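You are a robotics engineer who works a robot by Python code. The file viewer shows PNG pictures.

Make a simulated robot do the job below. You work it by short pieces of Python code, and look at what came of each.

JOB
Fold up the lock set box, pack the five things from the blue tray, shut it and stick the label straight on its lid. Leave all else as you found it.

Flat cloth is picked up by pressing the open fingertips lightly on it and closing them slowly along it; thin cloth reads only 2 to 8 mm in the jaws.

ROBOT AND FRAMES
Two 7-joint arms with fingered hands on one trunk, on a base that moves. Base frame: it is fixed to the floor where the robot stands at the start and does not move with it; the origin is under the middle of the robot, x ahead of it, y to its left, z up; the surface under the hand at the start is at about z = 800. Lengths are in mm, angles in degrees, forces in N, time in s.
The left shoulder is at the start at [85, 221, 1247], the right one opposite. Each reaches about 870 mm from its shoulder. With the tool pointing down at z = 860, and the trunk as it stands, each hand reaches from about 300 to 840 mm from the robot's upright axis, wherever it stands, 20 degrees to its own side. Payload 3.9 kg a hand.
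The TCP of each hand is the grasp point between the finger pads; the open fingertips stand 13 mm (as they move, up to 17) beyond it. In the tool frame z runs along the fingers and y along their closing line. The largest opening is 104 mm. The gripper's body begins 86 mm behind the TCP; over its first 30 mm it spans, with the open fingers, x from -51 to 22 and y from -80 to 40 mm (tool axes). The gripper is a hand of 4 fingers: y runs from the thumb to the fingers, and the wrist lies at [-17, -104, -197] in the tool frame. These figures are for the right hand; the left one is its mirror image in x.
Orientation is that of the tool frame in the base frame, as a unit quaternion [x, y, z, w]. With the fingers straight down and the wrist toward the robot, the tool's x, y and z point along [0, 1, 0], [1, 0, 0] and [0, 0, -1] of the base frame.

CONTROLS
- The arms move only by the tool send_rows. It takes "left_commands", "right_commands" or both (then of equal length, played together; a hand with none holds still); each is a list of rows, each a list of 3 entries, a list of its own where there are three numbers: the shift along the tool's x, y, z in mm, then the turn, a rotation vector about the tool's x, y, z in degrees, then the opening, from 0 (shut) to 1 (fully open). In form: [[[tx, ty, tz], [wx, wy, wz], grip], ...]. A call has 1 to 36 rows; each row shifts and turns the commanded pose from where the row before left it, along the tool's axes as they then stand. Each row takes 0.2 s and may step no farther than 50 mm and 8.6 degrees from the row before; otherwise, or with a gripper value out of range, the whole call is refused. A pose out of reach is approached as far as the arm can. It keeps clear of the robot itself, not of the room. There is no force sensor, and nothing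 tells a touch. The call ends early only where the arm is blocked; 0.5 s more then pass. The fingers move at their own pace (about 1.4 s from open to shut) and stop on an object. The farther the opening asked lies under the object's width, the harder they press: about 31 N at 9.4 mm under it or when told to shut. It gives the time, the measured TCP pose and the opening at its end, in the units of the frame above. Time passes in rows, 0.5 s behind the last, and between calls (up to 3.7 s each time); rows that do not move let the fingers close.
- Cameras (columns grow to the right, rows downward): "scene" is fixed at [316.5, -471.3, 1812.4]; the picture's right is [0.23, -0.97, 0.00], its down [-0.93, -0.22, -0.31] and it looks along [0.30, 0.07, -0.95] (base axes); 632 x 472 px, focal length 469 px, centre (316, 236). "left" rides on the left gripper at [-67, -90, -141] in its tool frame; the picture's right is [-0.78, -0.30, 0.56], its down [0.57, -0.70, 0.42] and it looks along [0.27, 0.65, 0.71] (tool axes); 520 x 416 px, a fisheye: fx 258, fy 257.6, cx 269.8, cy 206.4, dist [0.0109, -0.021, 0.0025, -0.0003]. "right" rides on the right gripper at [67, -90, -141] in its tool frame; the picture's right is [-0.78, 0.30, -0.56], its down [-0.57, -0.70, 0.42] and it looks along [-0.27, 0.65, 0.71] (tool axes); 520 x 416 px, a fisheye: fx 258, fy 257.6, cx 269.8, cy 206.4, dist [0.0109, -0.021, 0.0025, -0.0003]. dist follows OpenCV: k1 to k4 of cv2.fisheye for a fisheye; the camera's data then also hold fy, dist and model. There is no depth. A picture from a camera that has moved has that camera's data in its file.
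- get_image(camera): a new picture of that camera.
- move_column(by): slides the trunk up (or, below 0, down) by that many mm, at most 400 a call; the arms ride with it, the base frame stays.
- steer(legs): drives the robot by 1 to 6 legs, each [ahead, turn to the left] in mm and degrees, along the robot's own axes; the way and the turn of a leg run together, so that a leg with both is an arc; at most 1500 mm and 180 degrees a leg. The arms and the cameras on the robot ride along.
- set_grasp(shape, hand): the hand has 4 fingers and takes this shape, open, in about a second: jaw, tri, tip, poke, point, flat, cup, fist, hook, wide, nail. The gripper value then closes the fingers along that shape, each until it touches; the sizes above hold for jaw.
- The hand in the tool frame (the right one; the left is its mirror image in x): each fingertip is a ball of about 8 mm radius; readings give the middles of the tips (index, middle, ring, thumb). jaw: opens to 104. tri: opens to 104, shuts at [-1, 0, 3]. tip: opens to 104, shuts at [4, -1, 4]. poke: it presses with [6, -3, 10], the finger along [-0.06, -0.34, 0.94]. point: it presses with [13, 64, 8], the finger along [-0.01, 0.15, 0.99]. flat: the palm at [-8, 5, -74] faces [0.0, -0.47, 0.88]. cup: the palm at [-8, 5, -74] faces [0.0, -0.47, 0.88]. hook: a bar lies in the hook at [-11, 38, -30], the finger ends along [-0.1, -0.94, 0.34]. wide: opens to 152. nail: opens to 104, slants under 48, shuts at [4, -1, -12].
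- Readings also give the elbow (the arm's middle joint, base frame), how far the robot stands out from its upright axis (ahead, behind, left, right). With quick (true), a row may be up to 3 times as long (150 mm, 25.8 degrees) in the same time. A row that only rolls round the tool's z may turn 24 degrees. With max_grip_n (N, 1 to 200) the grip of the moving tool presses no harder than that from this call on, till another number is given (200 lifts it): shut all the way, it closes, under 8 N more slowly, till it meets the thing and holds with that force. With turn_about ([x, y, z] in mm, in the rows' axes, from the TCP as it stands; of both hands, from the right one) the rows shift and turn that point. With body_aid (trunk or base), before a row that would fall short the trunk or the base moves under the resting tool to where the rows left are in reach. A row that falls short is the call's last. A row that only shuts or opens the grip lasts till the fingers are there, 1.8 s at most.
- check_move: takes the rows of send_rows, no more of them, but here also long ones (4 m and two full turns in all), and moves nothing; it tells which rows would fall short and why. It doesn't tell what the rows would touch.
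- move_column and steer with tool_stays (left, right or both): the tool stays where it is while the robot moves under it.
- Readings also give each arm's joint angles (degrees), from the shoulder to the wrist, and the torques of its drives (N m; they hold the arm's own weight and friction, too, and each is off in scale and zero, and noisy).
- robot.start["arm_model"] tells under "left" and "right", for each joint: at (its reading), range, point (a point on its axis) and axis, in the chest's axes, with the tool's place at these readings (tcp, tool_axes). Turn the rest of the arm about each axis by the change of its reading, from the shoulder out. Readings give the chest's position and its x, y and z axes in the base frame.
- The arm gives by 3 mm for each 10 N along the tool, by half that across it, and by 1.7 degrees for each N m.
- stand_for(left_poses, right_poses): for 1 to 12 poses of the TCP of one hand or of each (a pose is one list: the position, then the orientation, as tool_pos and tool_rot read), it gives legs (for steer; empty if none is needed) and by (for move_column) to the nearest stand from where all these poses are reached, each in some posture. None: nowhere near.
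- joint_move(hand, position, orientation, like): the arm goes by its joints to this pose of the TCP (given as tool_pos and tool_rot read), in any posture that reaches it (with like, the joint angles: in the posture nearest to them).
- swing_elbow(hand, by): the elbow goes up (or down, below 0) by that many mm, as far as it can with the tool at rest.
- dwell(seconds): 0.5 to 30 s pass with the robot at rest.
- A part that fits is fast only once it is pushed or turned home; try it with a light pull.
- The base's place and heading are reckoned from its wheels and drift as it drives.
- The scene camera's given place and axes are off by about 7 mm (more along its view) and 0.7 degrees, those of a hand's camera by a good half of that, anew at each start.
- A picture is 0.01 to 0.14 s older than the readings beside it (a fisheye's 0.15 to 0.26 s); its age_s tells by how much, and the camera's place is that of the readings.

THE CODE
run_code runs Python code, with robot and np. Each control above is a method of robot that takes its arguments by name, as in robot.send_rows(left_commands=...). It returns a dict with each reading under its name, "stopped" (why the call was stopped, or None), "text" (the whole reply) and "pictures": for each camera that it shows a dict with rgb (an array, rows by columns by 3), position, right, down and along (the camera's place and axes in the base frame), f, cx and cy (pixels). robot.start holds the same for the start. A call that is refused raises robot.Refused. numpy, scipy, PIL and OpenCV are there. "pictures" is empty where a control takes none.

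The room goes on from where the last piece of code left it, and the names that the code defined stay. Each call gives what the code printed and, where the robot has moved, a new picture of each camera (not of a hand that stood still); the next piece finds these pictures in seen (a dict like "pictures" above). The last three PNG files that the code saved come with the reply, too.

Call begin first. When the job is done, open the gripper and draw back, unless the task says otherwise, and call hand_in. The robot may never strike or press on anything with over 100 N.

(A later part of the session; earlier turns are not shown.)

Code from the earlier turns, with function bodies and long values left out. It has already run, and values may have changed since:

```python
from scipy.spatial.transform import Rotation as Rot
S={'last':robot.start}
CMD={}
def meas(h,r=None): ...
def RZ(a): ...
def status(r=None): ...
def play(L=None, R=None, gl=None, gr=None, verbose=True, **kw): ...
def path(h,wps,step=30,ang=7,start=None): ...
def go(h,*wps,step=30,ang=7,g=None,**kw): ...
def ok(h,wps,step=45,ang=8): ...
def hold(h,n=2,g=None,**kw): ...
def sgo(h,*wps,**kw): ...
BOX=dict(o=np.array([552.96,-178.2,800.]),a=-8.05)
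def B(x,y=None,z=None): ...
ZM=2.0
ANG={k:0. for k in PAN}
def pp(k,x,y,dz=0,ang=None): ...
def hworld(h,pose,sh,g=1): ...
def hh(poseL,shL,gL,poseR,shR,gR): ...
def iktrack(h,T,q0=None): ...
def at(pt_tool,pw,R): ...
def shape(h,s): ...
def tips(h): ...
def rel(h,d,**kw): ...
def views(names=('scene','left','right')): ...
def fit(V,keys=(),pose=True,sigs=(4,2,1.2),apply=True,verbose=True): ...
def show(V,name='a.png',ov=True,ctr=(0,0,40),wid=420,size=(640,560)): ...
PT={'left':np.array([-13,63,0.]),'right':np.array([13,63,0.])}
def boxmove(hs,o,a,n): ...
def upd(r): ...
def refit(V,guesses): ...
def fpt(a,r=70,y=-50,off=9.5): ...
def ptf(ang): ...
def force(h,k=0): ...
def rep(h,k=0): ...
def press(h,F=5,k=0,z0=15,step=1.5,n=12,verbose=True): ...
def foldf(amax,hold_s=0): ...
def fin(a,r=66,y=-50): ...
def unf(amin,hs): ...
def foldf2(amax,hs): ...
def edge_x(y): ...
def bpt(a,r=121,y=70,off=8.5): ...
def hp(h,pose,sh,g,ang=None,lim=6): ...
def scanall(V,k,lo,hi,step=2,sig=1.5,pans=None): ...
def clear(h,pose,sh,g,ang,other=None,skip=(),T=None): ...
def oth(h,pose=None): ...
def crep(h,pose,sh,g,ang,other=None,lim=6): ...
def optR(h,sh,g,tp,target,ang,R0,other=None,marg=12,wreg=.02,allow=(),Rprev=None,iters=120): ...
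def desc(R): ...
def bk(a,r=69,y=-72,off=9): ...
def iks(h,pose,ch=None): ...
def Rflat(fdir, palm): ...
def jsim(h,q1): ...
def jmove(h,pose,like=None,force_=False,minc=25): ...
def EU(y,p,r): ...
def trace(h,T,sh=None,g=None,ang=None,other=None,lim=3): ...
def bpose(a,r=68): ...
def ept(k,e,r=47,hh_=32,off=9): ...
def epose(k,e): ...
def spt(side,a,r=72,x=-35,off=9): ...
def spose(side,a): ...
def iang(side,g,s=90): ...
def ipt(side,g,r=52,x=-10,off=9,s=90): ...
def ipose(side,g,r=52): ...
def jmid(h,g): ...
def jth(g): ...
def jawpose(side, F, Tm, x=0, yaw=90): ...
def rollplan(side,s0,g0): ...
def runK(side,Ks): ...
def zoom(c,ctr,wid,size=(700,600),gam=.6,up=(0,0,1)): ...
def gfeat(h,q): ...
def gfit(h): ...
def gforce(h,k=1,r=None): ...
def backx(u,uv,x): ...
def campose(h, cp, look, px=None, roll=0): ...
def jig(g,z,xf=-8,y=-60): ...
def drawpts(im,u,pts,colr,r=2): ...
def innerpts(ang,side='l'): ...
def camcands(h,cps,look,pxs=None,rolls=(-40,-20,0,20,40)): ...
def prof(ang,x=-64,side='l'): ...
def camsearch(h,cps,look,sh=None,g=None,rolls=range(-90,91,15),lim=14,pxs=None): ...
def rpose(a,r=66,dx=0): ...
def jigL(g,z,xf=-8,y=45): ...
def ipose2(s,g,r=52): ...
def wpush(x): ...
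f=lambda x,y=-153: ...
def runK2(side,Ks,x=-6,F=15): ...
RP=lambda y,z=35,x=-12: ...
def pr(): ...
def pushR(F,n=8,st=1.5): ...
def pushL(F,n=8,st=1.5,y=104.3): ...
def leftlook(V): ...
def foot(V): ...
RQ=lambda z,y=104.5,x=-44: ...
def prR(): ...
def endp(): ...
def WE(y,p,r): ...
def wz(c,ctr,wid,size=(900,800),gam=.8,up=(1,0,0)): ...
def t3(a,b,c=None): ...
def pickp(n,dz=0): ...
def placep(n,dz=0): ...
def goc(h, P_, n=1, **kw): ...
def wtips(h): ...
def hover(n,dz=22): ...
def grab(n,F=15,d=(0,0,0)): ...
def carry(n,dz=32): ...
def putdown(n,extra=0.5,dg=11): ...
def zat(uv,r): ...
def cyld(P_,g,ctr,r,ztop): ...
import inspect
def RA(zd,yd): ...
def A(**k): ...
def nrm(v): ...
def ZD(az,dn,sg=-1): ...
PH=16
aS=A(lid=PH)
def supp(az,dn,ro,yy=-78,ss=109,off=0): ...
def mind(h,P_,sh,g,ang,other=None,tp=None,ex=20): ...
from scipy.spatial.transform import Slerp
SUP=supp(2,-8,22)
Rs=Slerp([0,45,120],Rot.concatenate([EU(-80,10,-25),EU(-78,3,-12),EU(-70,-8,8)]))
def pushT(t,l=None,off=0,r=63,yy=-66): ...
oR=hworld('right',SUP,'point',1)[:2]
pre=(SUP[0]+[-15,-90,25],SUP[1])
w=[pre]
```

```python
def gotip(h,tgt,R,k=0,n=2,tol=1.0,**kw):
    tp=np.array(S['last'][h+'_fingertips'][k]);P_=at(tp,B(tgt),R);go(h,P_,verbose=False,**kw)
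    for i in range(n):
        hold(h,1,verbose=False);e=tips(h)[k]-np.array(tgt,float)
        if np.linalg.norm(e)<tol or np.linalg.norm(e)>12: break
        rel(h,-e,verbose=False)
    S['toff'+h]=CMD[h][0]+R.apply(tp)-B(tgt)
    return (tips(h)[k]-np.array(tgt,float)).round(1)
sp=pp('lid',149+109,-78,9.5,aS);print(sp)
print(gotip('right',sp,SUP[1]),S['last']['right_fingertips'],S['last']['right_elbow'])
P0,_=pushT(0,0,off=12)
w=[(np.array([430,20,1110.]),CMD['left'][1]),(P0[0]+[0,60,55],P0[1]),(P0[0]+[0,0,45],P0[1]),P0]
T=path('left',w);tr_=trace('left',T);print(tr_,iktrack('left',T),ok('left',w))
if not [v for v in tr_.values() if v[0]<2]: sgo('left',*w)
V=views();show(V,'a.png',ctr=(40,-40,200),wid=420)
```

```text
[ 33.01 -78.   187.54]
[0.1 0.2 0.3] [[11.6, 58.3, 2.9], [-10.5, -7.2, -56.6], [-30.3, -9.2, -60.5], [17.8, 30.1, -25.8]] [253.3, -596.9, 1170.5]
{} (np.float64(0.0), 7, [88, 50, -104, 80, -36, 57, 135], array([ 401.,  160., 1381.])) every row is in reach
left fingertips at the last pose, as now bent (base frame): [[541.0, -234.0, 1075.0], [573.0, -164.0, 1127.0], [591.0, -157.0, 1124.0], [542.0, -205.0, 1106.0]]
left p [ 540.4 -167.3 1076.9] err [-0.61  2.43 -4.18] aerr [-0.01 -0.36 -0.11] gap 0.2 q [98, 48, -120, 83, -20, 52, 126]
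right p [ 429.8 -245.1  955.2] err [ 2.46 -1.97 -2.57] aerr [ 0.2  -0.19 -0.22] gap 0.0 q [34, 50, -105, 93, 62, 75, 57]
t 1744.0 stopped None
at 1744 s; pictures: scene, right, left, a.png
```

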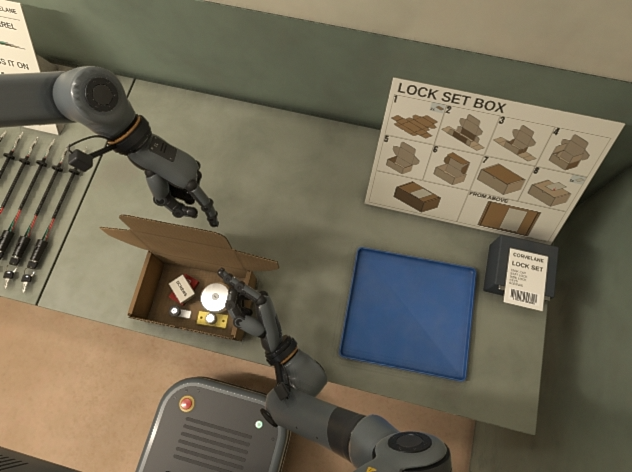

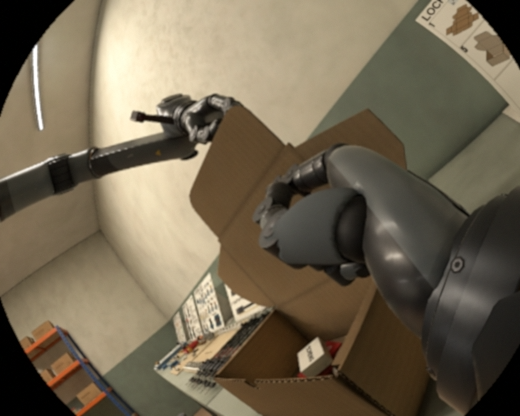

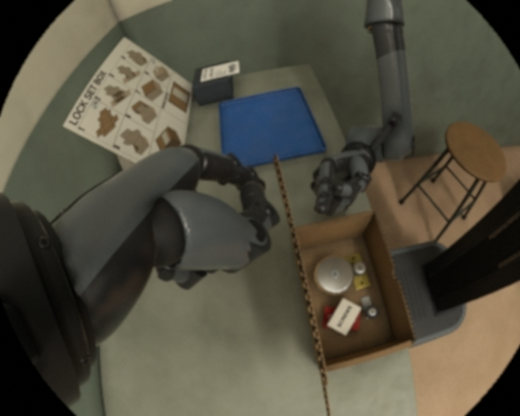

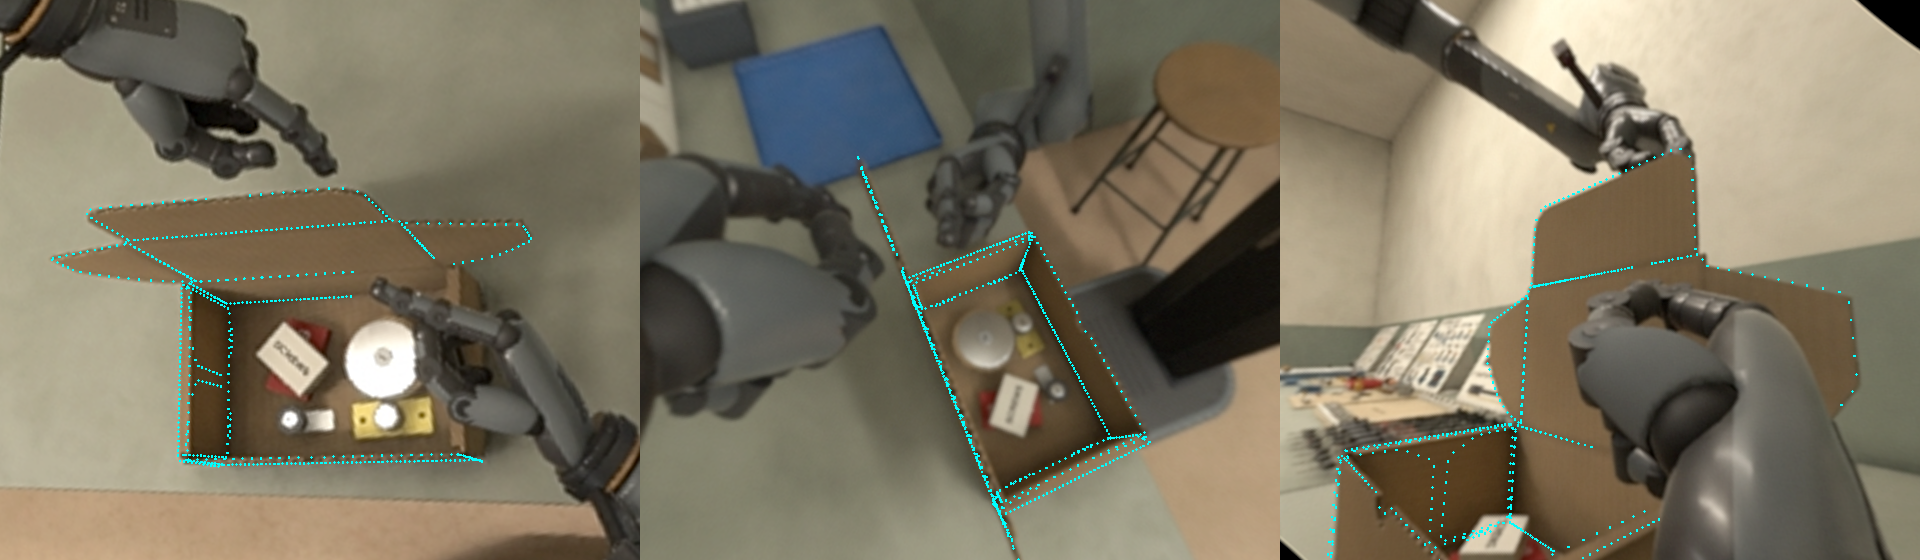

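```python
fit(V,keys=('b','f'),sigs=(3,2,1.2))
T=[pushT(0,0)[0]]+[pushT(l/4,l)[0] for l in (4,8,12,16)]+[pushT(t)[0] for t in range(10,56,5)]
T=[(p+[0,0,3],R) for p,R in T]
T=path('left',T);print(iktrack('left',T))
play(L=T)
print(tips('left')[0].round(1),tips('right')[0].round(1),S['last']['right_fingertips'][0],S['last']['left_fingertips'][0])
ANG.update(lid=PH,tuck=52);V=views();fit(V,keys=('lid','tuck'),sigs=(3,2,1.2));show(V,'a.png',ctr=(20,-40,190),wid=420)
```

```text
fit [ 447.15 -171.9   800.  ] 1.84 {'b': 88.5, 'f': 88.1} score 0.74
(np.float64(0.0), 26, [97, 63, -119, 117, -54, 19, 146], array([ 364.,  207., 1426.]))
left p [ 427.8 -176.5 1042.3] err [ 1.54 -2.24 -0.35] aerr [-0.77 -0.43  0.42] gap 0.2 q [103, 61, -128, 119, -40, 13, 133]
right p [ 428.  -245.2  954.1] err [ 0.66 -2.07 -3.67] aerr [0.27 0.26 0.06] gap 96.0 q [34, 50, -106, 93, 62, 75, 57]
t 1747.4 stopped None
[-18.  -67.8 243.8] [ 29.9 -78.5 187.1] [12.0, 60.1, 1.1] [-13.5, 62.4, -0.3]
fit [ 459.95 -169.58  800.  ] 8.48 {'lid': 26.5, 'tuck': 36.8} score 0.78
at 1748 s; pictures: scene, left, a.png
```

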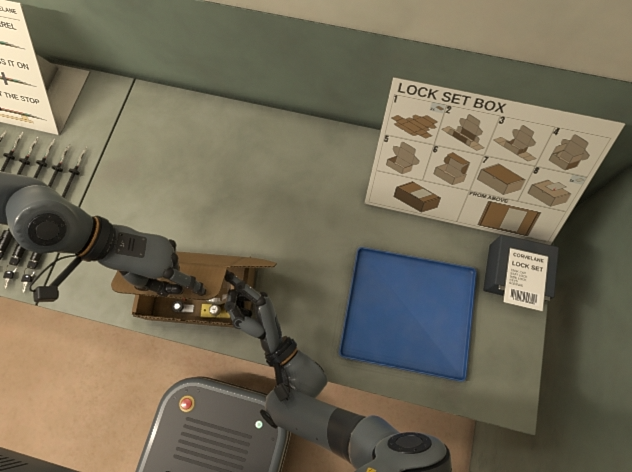

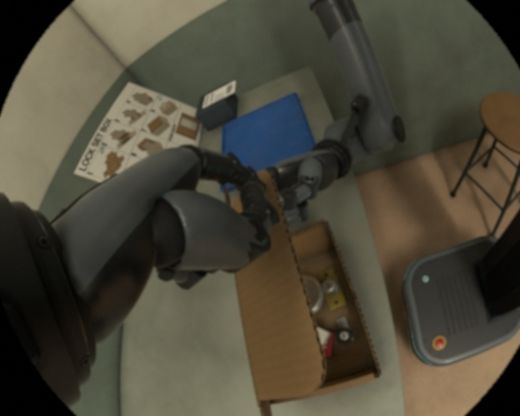

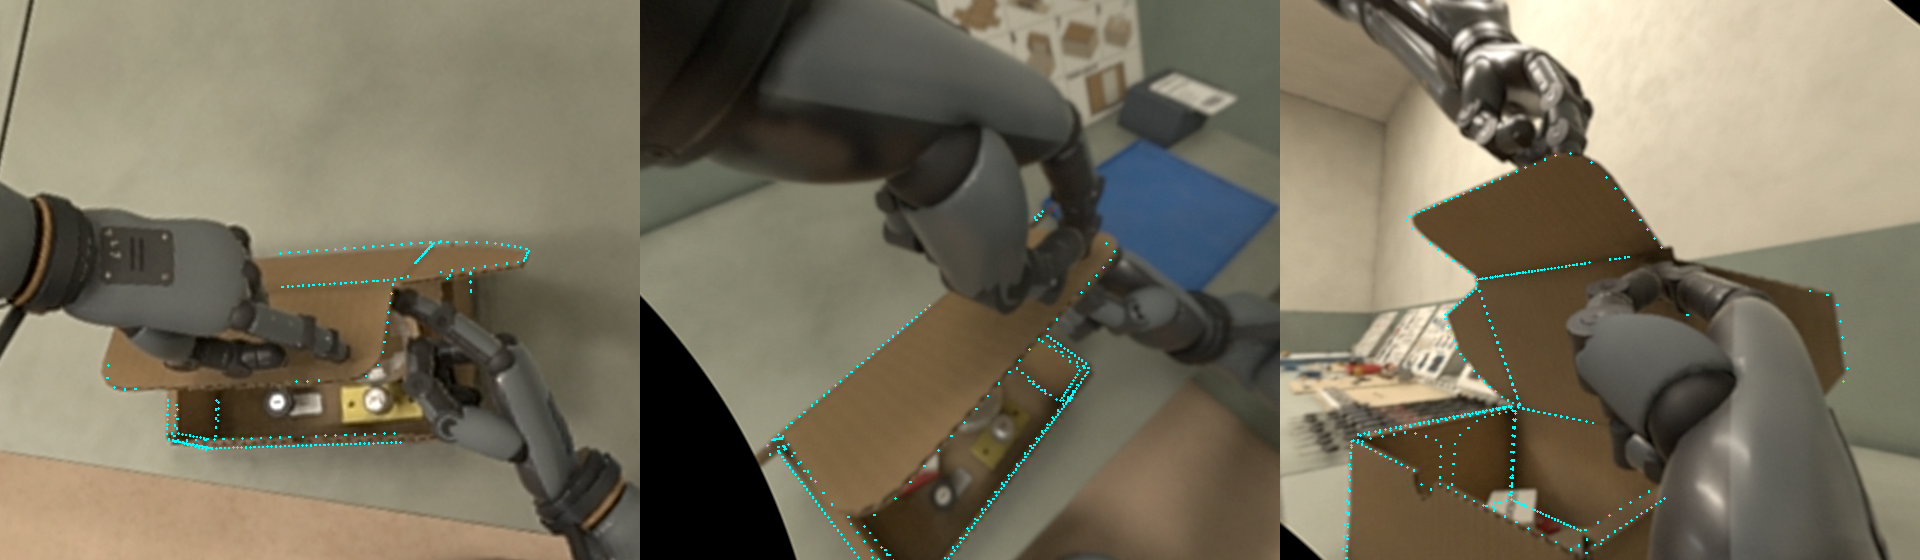

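```python
def inpan(k,pb,ang=None):
    R,t=ptf(ang or ANG)[k];q=R.T@(np.array(pb)-t);q[2]-=ZM;return q.round(1)
print('support',inpan('lid',tips('right')[0]),'push',inpan('tuck',tips('left')[0]))
def tstep(t1,r=66,yy=-62):
    l=ANG['lid'];t0=ANG['tuck'];off=CMD['left'][0]-meas('left')[0]
    T=[];q0=inpan('tuck',tips('left')[0])
    ts=np.linspace(t0,t1,max(2,int(abs(t1-t0)/4)+1))[1:]
    for i,t in enumerate(ts):
        f_=(i+1)/len(ts);a=A(tuck=t);q=q0*(1-f_)+np.array([278+r,yy,-9.3])*f_
        R=Slerp([0,1],Rot.concatenate([CMD['left'][1],EU(-78+8*min(1,t1/110)-BOX['a']+2,3-11*min(1,t1/110),-12+22*min(1,max(0,(t1-40)/70)))]))(f_)
        P_=at(np.array(S['last']['left_fingertips'][0]),B(pp('tuck',*q,a)),R);T.append((P_[0]+off,P_[1]))
    T=path('left',T);print(iktrack('left',T)[:3],hh(T[-1],'point',1,CMD['right'],'point',1),crep('right',CMD['right'],'point',1,A(tuck=t1),lim=3))
    play(L=T,verbose=False);ANG['tuck']=t1-3
    V=views();fit(V,keys=('lid','tuck'),sigs=(3,2,1.2));S['V']=V
    print('support',inpan('lid',tips('right')[0]),'push',inpan('tuck',tips('left')[0]))
tstep(60)
show(S['V'],'a.png',ctr=(20,-40,170),wid=420)
```

```text
support [268.  -81.8  11.9] push [344.8 -65.7 -12.6]
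(np.float64(0.0), 15, [100, 61, -132, 123, -43, -1, 132]) (35.9, 'index', 'thumb') ['index-lid:-1', 'index-tuck:-1', 'index-wr:3']
fit [ 466.   -167.63  800.  ] 9.74 {'lid': 26.8, 'tuck': 58.4} score 0.75
support [271.9 -86.4  11.9] push [352.1 -60.3  -6.6]
at 1749 s; pictures: scene, left, a.png
```

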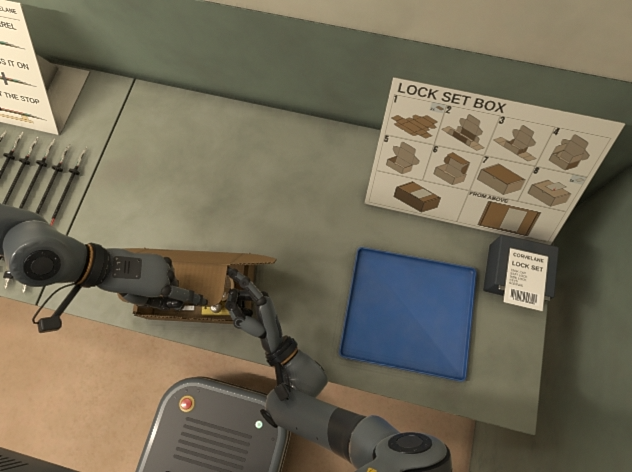

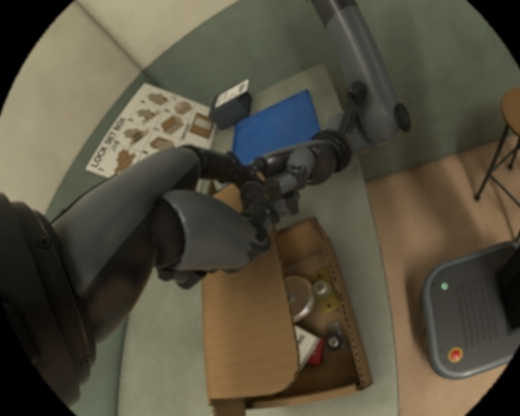

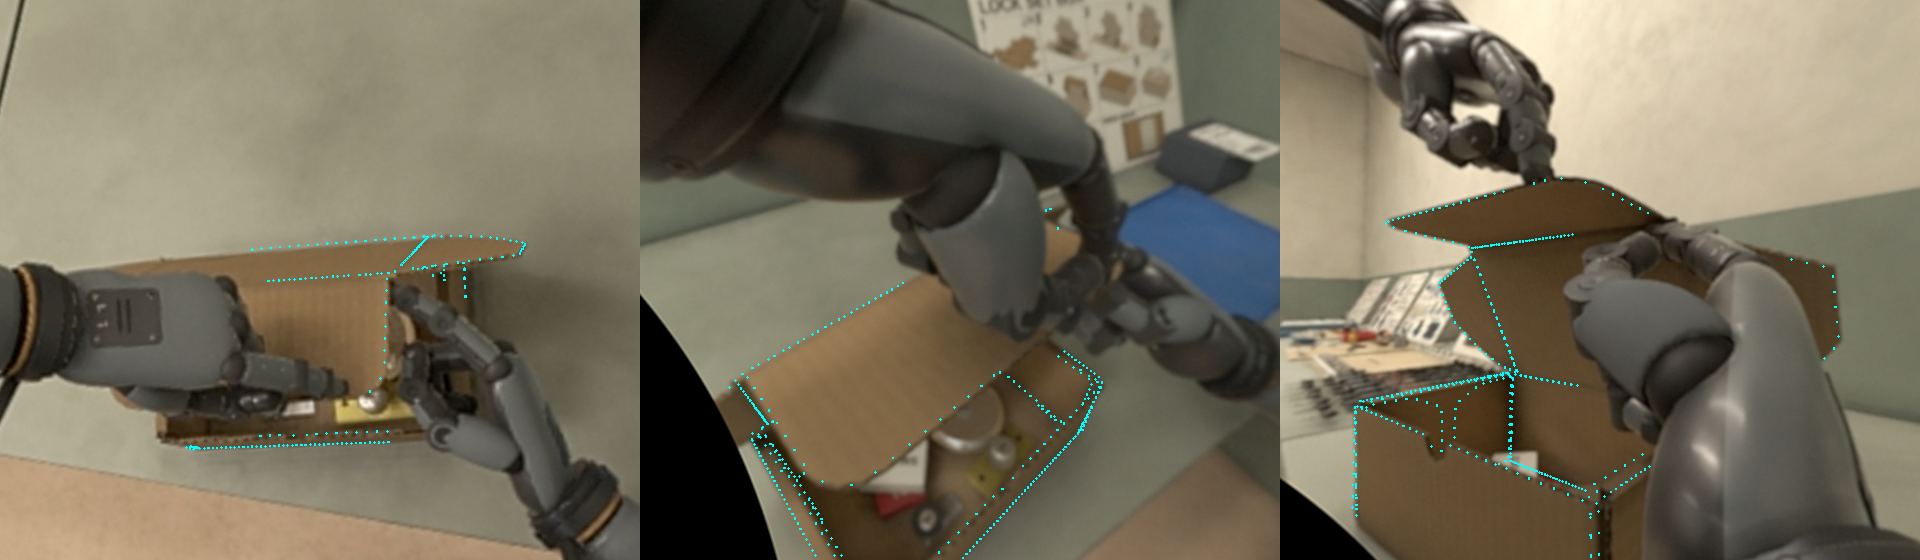

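```python
tstep(79,r=66)
show(S['V'],'a.png',ctr=(10,-40,160),wid=400)
```

```text
(np.float64(0.0), 11, [98, 57, -136, 125, -34, -14, 119]) (20.8, 'index', 'thumb') ['index-tuck:-5', 'thumb-tuck:-1']
fit [ 466.08 -168.33  800.  ] 9.52 {'lid': 27.8, 'tuck': 75.8} score 0.77
support [273.1 -83.   12.8] push [342.4 -59.3  -7.5]
at 1751 s; pictures: scene, right, left, a.png
```

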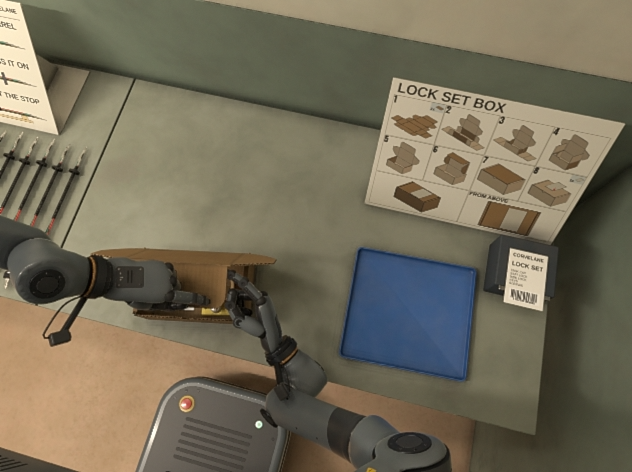

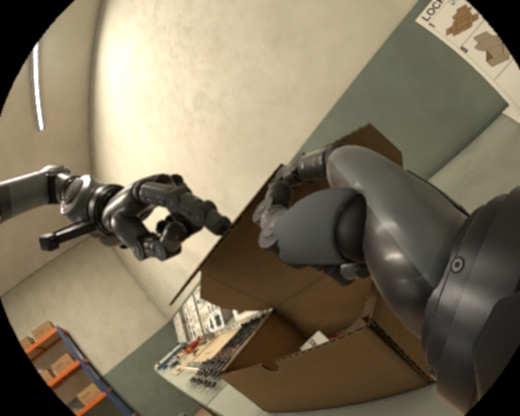

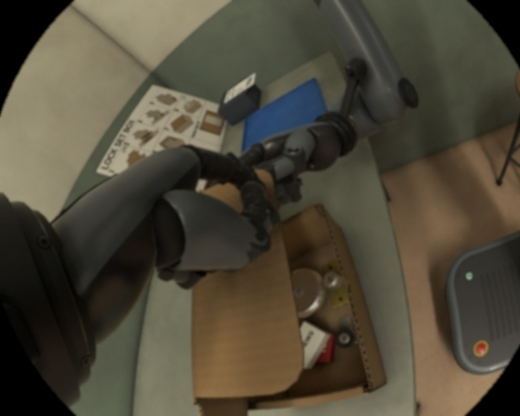

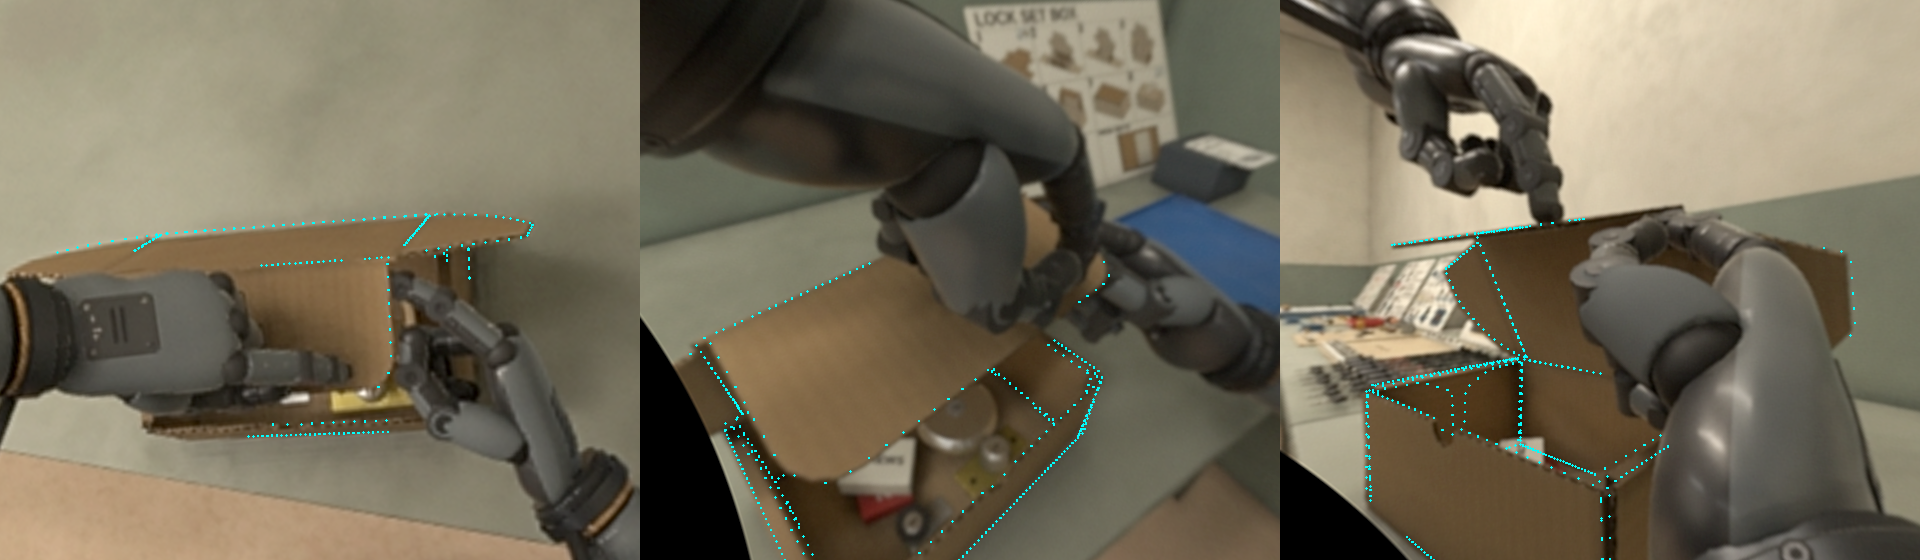

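```python
rel('right',[0,-4,-15],step=3,verbose=False);hold('right',1,verbose=False)
V=views();fit(V,keys=('lid','tuck'),sigs=(3,2,1.2));S['V']=V
print('support',inpan('lid',tips('right')[0]),'push',inpan('tuck',tips('left')[0]))
show(S['V'],'a.png',ctr=(10,-40,160),wid=400)
```

```text
fit [ 465.93 -168.33  800.  ] 9.59 {'lid': 27.4, 'tuck': 77.6} score 0.78
support [258.7 -87.9  22.1] push [342.4 -59.7  -8.7]
at 1753 s; pictures: scene, right, left, a.png
```

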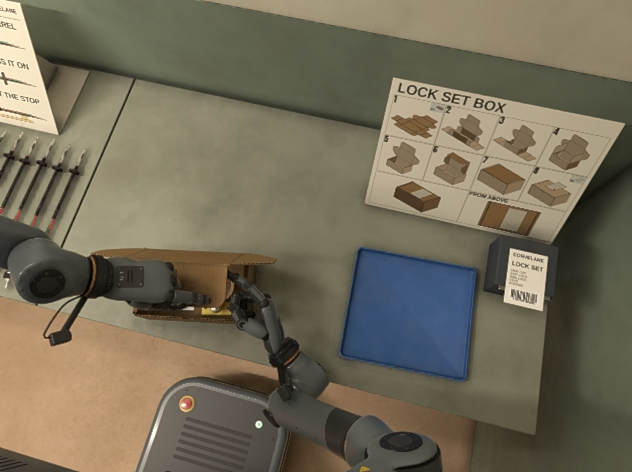

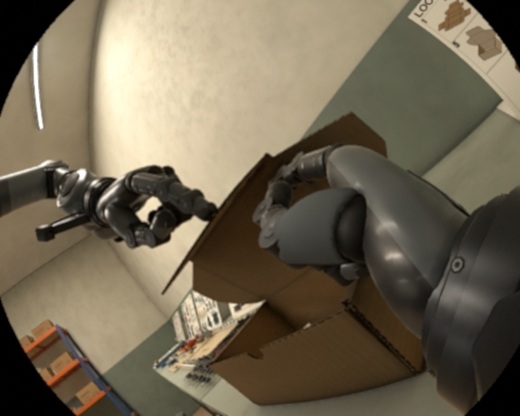

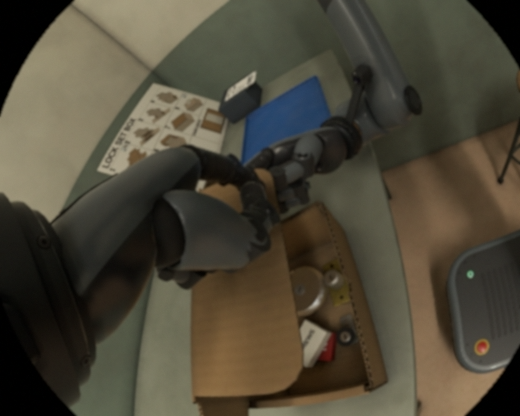

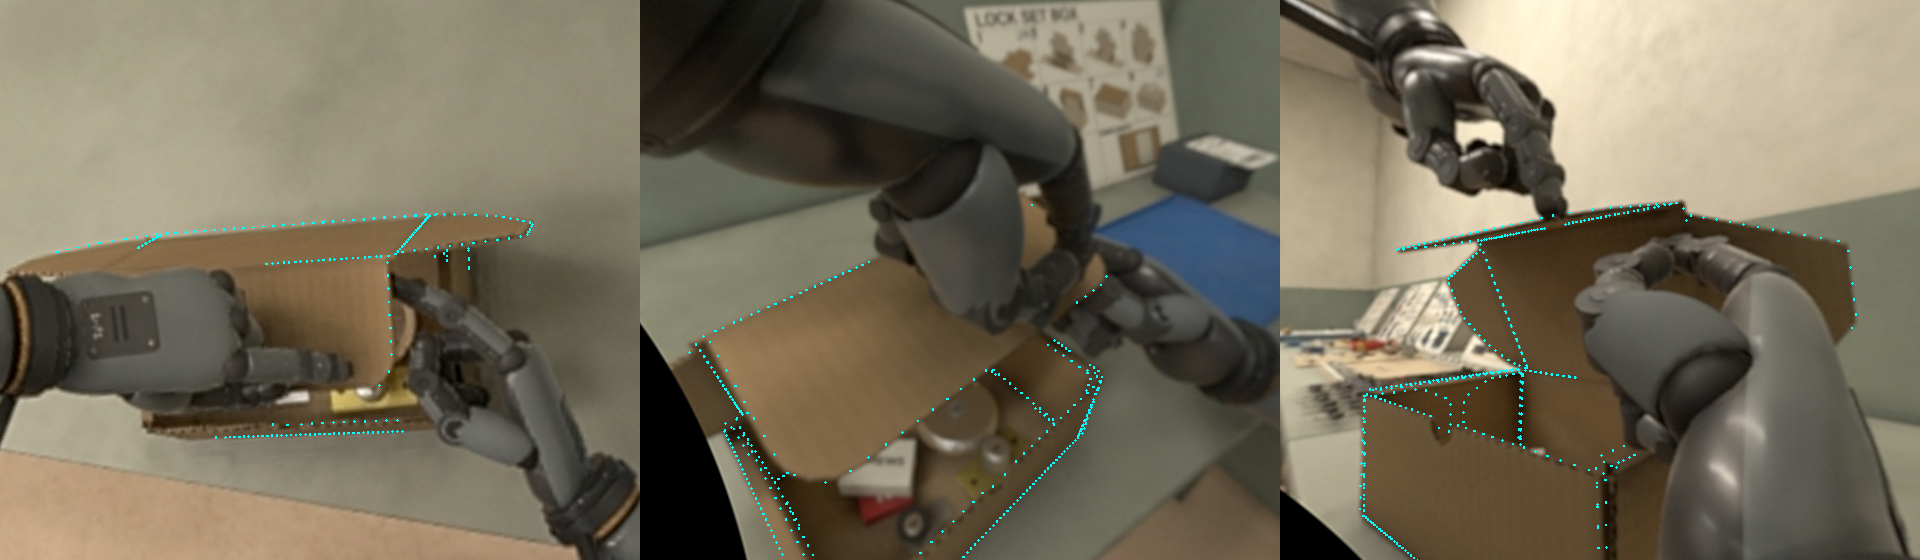

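```python
rel('right',[-5,-70,0],step=15,verbose=False)
def lt_path(h,l1,t1,R1,r=None,yy=None,step=4):
    l0,t0=ANG['lid'],ANG['tuck'];off=CMD[h][0]-meas(h)[0];q0=inpan('tuck',tips(h)[0]);q1=q0.copy()
    if r is not None: q1[0]=278+r
    if yy is not None: q1[1]=yy
    n=max(1,int(max(abs(t1-t0),1.8*abs(l1-l0))/step));sl=Slerp([0,1],Rot.concatenate([CMD[h][1],R1]));T=[];AA=[]
    for i in range(1,n+1):
        f_=i/n;a=A(lid=l0+(l1-l0)*f_,tuck=t0+(t1-t0)*f_);P_=at(np.array(S['last'][h+'_fingertips'][0]),B(pp('tuck',*(q0*(1-f_)+q1*f_),a)),sl(f_));T.append((P_[0]+off,P_[1]));AA.append(a)
    return T,AA
print(desc(CMD['left'][1]) if True else '')
for R1 in (EU(-78,-8,8),EU(-70,-15,12),EU(-60,-20,12),EU(-45,-25,10)):
    T,AA=lt_path('left',21,116,R1);print(iktrack('left',T)[:3],mind('left',T[-1],'point',1,AA[-1],None,PT['left']))
```

```text
[-80.  -5.   0.]
(np.float64(0.0), 9, [81, 60, -126, 124, -26, -24, 96]) (5.8, 'tuck', 'ring')
(np.float64(0.0), 9, [66, 61, -119, 126, -34, -39, 95]) (12.4, 'tuck', 'ring')
(np.float64(0.0), 8, [56, 57, -115, 126, -38, -53, 98]) (18.2, 'tuck', 'ring')
(np.float64(0.0), 7, [47, 49, -112, 123, -40, -71, 101]) (19.7, 'tuck', 'index')
at 1754 s; pictures: scene, right
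```

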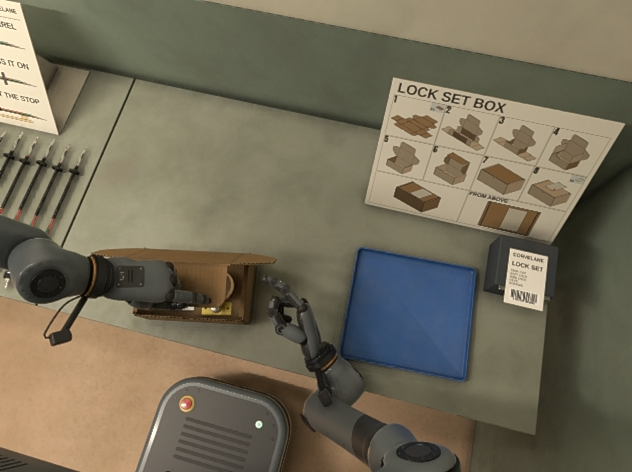

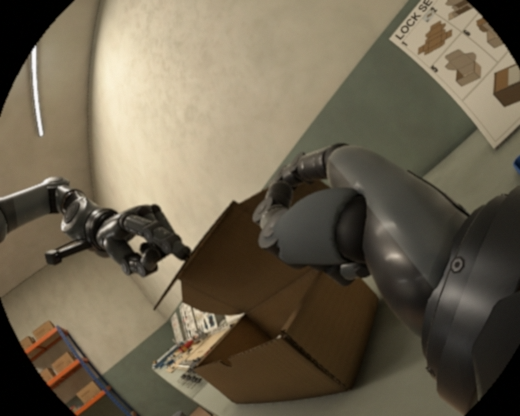

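```python
T,AA=lt_path('left',22,116,EU(-72,-14,10),r=61)
print(ok('left',T[::3]+T[-1:]).split('\n')[0])
play(L=path('left',T),verbose=False);ANG.update(lid=22,tuck=114)
V=views();fit(V,keys=('lid','tuck'),sigs=(3,2,1.2));S['V']=V
print('push',inpan('tuck',tips('left')[0]),S['last']['left_joint angles'])
show(S['V'],'a.png',ctr=(10,-20,150),wid=400)
```

```text
every row is in reach
fit [ 465.75 -170.15  800.  ] 10.14 {'lid': 18.9, 'tuck': 123.7} score 0.78
push [344.1 -61.4 -17.9] [83.8, 54.4, -133.8, 122.6, -40.9, -38.0, 116.3]
at 1757 s; pictures: scene, left, a.png
```

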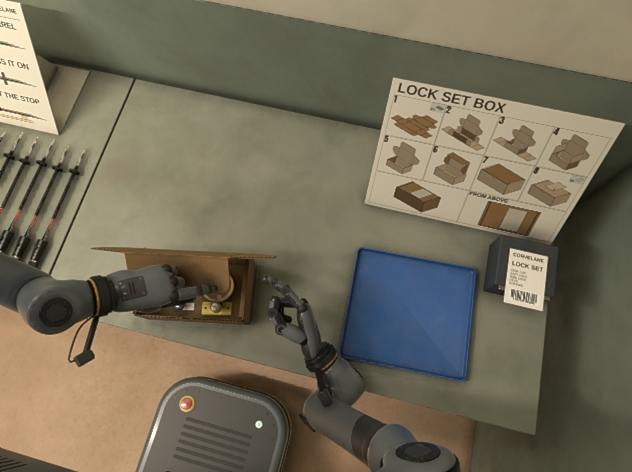

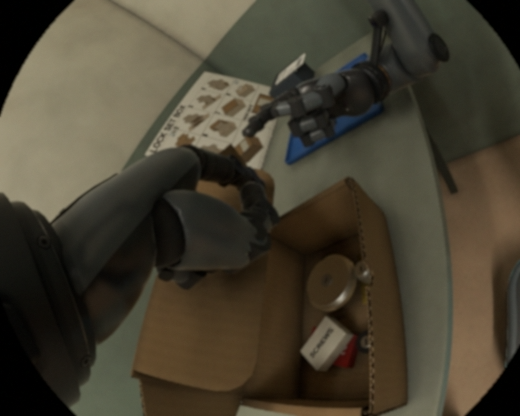

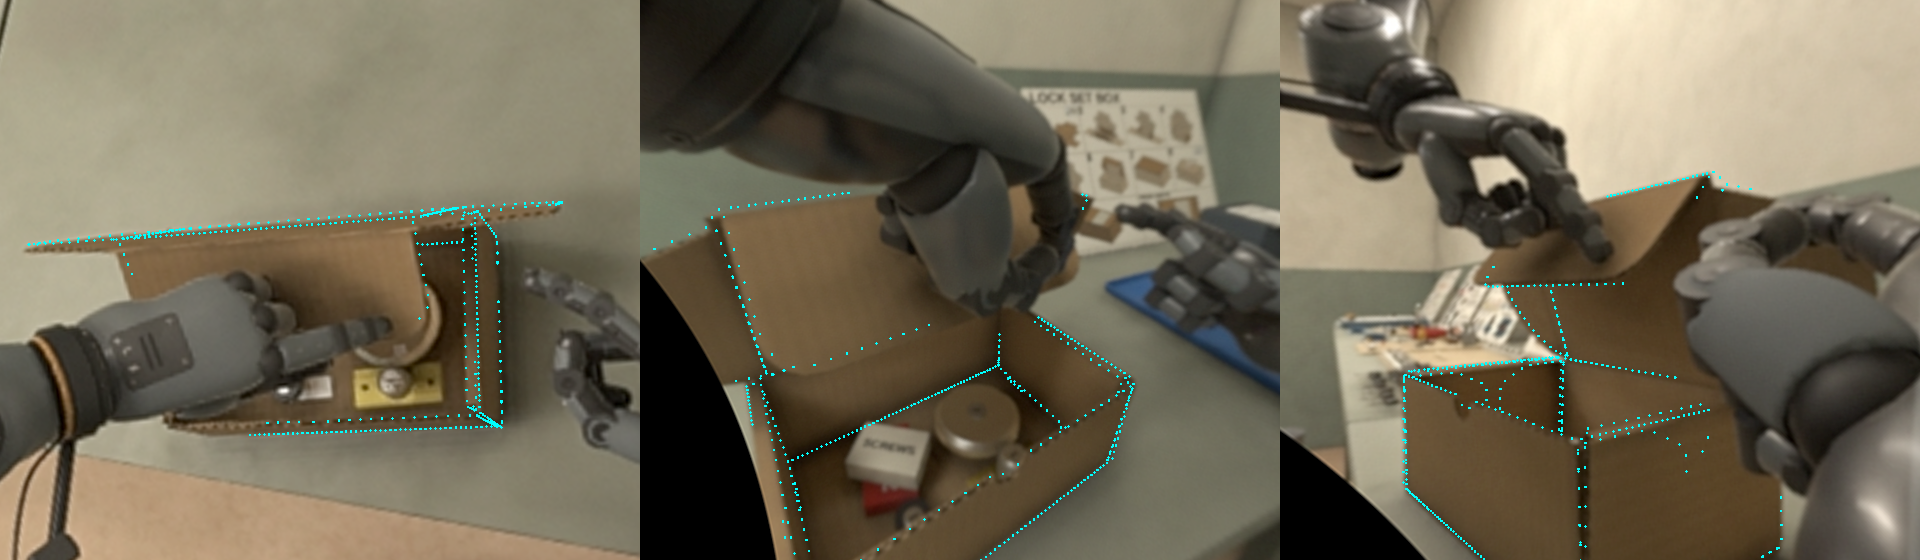

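```python
ANG.update(lid=22,tuck=116)
T,AA=lt_path('left',6,62,EU(-80,-5,0),r=62)
w=T+[(T[-1][0]+[-15,0,35],T[-1][1])]
print(ok('left',w[::3]+w[-1:]).split('\n')[0])
play(L=path('left',w),verbose=False)
w=[(np.r_[B(-20,215,0)[:2],1080],EU(-85,-5,0))];print(trace('left',path('left',w),ang=A(lid=6,tuck=62)))
sgo('left',*w)
ANG.update(lid=6,tuck=70);V=views()
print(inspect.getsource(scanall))
for k,lo,hi,pans in (('lid',-5,25,['lid','wl','wr']),('tuck',45,100,['tuck'])): print(scanall(V,k,lo,hi,1,pans))
fit(V,keys=('lid','tuck','f','b'),sigs=(2,1.2));show(V,'a.png',ctr=(10,0,140),wid=450)
```

```text
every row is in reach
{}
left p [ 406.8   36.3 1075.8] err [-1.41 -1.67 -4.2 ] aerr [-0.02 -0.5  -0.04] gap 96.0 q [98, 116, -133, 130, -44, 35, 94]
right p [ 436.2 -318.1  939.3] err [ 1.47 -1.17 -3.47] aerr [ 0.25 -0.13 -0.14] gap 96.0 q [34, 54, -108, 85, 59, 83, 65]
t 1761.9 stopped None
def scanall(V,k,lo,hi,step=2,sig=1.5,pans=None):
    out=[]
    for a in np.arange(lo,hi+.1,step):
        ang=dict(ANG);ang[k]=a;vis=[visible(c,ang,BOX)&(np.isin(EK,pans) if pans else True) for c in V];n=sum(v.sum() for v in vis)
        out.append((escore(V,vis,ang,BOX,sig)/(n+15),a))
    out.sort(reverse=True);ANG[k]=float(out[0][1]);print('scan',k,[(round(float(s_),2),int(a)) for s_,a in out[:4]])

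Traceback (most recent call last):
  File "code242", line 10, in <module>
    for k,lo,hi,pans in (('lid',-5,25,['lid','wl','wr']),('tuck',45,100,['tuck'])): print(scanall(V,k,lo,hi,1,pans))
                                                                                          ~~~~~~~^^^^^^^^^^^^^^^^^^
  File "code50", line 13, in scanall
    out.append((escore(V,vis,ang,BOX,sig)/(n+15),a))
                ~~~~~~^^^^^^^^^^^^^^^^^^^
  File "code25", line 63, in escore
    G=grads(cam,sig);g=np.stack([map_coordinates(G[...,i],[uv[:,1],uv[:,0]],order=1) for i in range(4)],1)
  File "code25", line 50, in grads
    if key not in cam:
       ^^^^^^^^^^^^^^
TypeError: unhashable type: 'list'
at 1762 s; pictures: scene, left
```

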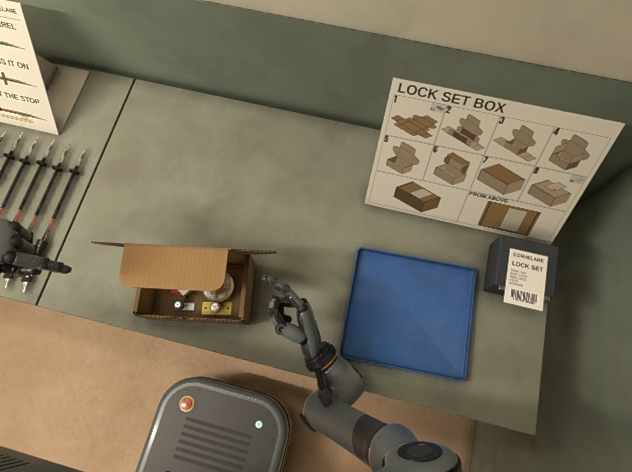

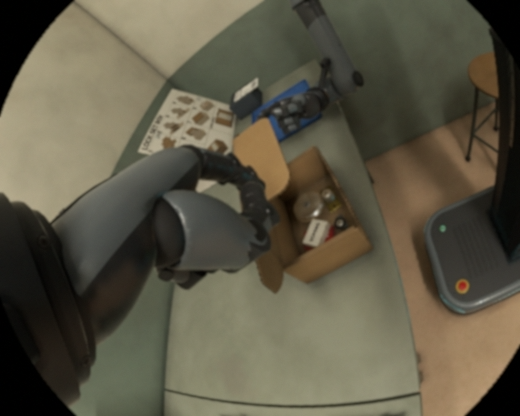

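```python
V=views()
for k,lo,hi,pans in (('lid',-5,30,['lid','wl','wr']),('tuck',45,110,['tuck'])): scanall(V,k,lo,hi,1,pans=pans)
fit(V,keys=('lid','tuck','f','b'),sigs=(2,1.2));show(V,'a.png',ctr=(10,0,140),wid=450)
```

```text
scan lid [(0.73, 15), (0.72, 14), (0.71, 16), (0.7, 13)]
scan tuck [(0.88, 77), (0.87, 78), (0.87, 76), (0.86, 79)]
fit [ 465.65 -170.45  800.  ] 10.26 {'lid': 14.3, 'tuck': 78.0, 'f': 86.1, 'b': 88.5} score 0.82
at 1762 s; pictures: a.png
```

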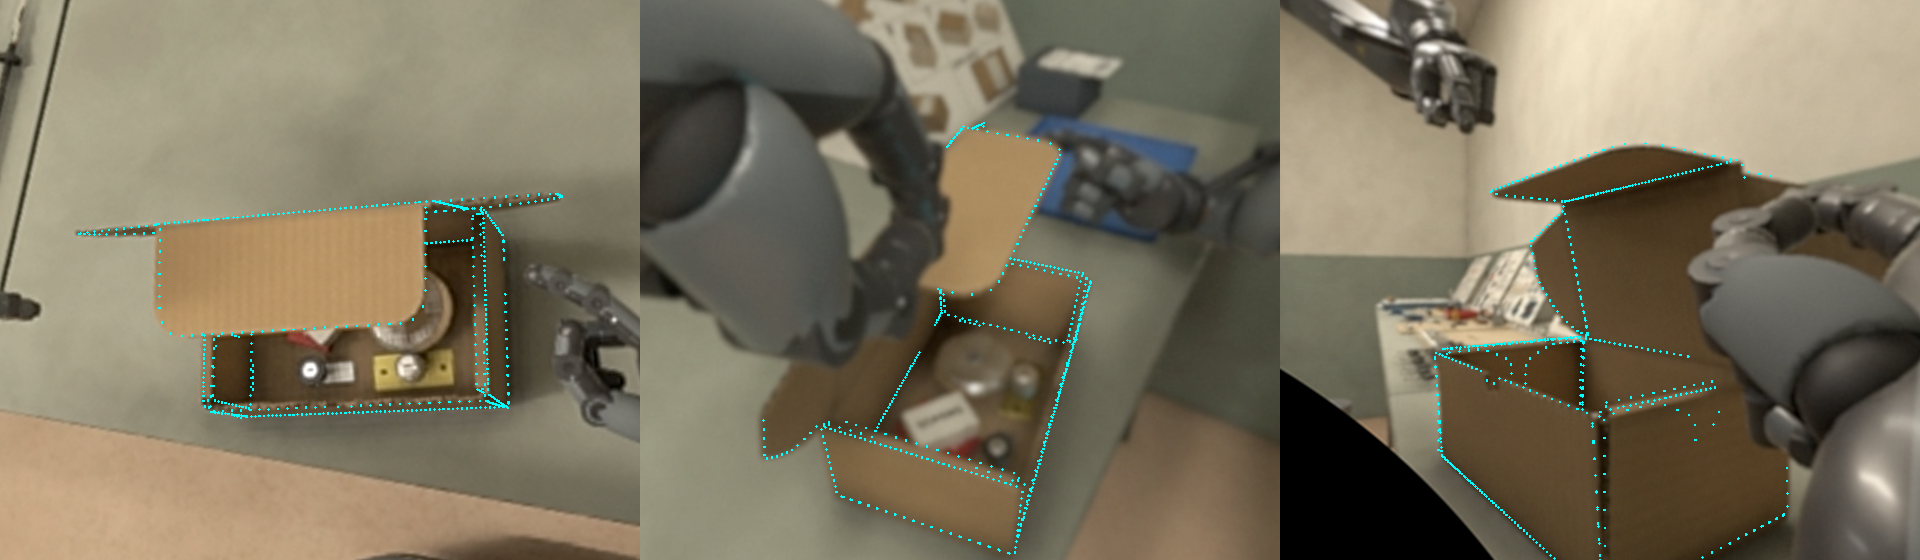

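```python
def wingp(side,w,R,r=62,s=72,off=0,l=None,tp=None):
    h='right' if side=='wr' else 'left';sg=-1 if side=='wr' else 1
    a=A(**{side:w}); 
    if l is not None: a['lid']=l
    return at(PT[h] if tp is None else tp,B(pp(side,149+s,sg*(96.5+r),-9.3-off,a)),R),a
HL=at([0,0,3],B(-33,104,70),EU(-90,-15,0));print(iks('left',HL)[:2],crep('left',HL,'jaw',.3,ANG))
oL=hworld('left',HL,'jaw',.08)[:2]
for az in (-25,-10,5):
  for dn in (10,30,50):
    for ro in (-15,15):
        R=RA(ZD(az,dn,1),[1,0,0])*Rot.from_euler('z',-ro,degrees=True);row=[]
        for w_ in (0,30,60,90,120,135):
            P_,a=wingp('wr',w_,R);row.append(mind('right',P_,'point',1,a,oL,PT['right'])[0])
        s0=iks('right',wingp('wr',0,R)[0]);s1=iks('right',wingp('wr',120,R)[0])
        print(az,dn,ro,row,s0[0][0] if s0 else None,s1[0][0] if s1 else None)
```

```text
[(44, [5, 61, -48, 100, -67, 34, 91], [165.0, 281.0, 1175.0]), (41, [19, 69, -70, 103, -45, 22, 78], [208.0, 294.0, 1219.0])] []
-25 10 -15 [7.3, 15.0, 20.3, 20.0, 14.0, 9.4] 43 42
-25 10 15 [7.3, 15.0, 15.1, 12.2, 13.0, 6.6] 31 49
-25 30 -15 [4.1, 9.3, 16.8, 17.0, 11.2, 6.9] 38 30
-25 30 15 [6.8, 14.2, 18.8, 18.1, 12.2, 7.8] 53 51
-25 50 -15 [3.5, 4.5, 8.4, 11.8, 7.1, -2.6] 22 27
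-25 50 15 [4.8, 9.0, 14.4, 13.5, 8.6, 5.1] 46 33
-10 10 -15 [3.2, 11.2, 18.1, 20.7, 17.5, 13.8] 47 38
-10 10 15 [3.3, 11.3, 7.3, 4.4, 5.3, 1.8] 49 62
-10 30 -15 [2.4, 6.4, 13.2, 17.8, 14.3, 10.9] 37 23
-10 30 15 [2.8, 10.6, 17.0, 18.8, 15.4, 11.8] 61 49
-10 50 -15 [1.1, 3.4, 6.4, 12.5, 9.5, 0.4] 26 21
-10 50 15 [1.3, 8.3, 13.2, 14.2, 11.0, 8.2] 44 30
5 10 -15 [-0.9, 7.1, 14.7, 19.9, 19.6, 17.2] 43 34
5 10 15 [-0.6, 6.3, 8.6, 16.3, 3.1, -5.5] 64 54
5 30 -15 [-2.0, 5.7, 10.2, 17.2, 16.3, 14.0] 30 30
5 30 15 [-1.4, 6.7, 14.0, 18.3, 17.4, 15.0] 53 48
5 50 -15 [-2.8, 4.2, 5.3, 11.6, 11.2, 2.1] 31 17
5 50 15 [-2.4, 5.0, 11.1, 13.9, 12.7, 10.6] 42 31
at 1762 s; pictures: none, as the robot has not moved
```

```python
shape('left','jaw');hold('left',1,g=.3,verbose=False)
w=[(HL[0]+[0,15,70],HL[1]),(HL[0]+[0,0,35],HL[1])];T=path('left',w);print(trace('left',T),iktrack('left',T)[:3])
sgo('left',*w,verbose=False);print(goc('left',(HL[0]+[0,0,28],HL[1])))
RW=RA(ZD(-22,22,1),[1,0,0])
Pw,_=wingp('wr',0,RW,off=8)
w=[CMD['right'][0]+RZ(BOX['a']).apply([0,-55,0]),(Pw[0]+RZ(BOX['a']).apply([3,-50,0]),RW),Pw];T=path('right',w);print(trace('right',T),iktrack('right',T)[:3])
sgo('right',*w,verbose=False)
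print(gotip('right',pp('wr',149+72,-158.5,-17.3),RW))
V=views();fit(V,keys=(),sigs=(2,1.2));show(V,'a.png',ctr=(10,0,110),wid=450);print(tips('left').round(0))
```

```text
{'middle-tuck': (-1, 5), 'ring-tuck': (-2, 5), 'palm-tuck': (-1, 6)} (np.float64(0.0), 15, [42, 78, -97, 116, -8, 12, 50])
[ 0.9  0.3 -1. ]
{'wrist-tray': (-5, 1), 'flange-tray': (0, 1)} (np.float64(0.0), 31, [51, 67, -103, 82, 12, 51, 120])
[0.2 0.5 1. ]
fit [ 468.5  -178.45  800.  ] 12.3 {} score 0.81
[[-39.  91. 102.]
 [-20.  89. 103.]
 [  2.  90. 106.]
 [-28. 137.  90.]]
at 1775 s; pictures: scene, right, left, a.png
```

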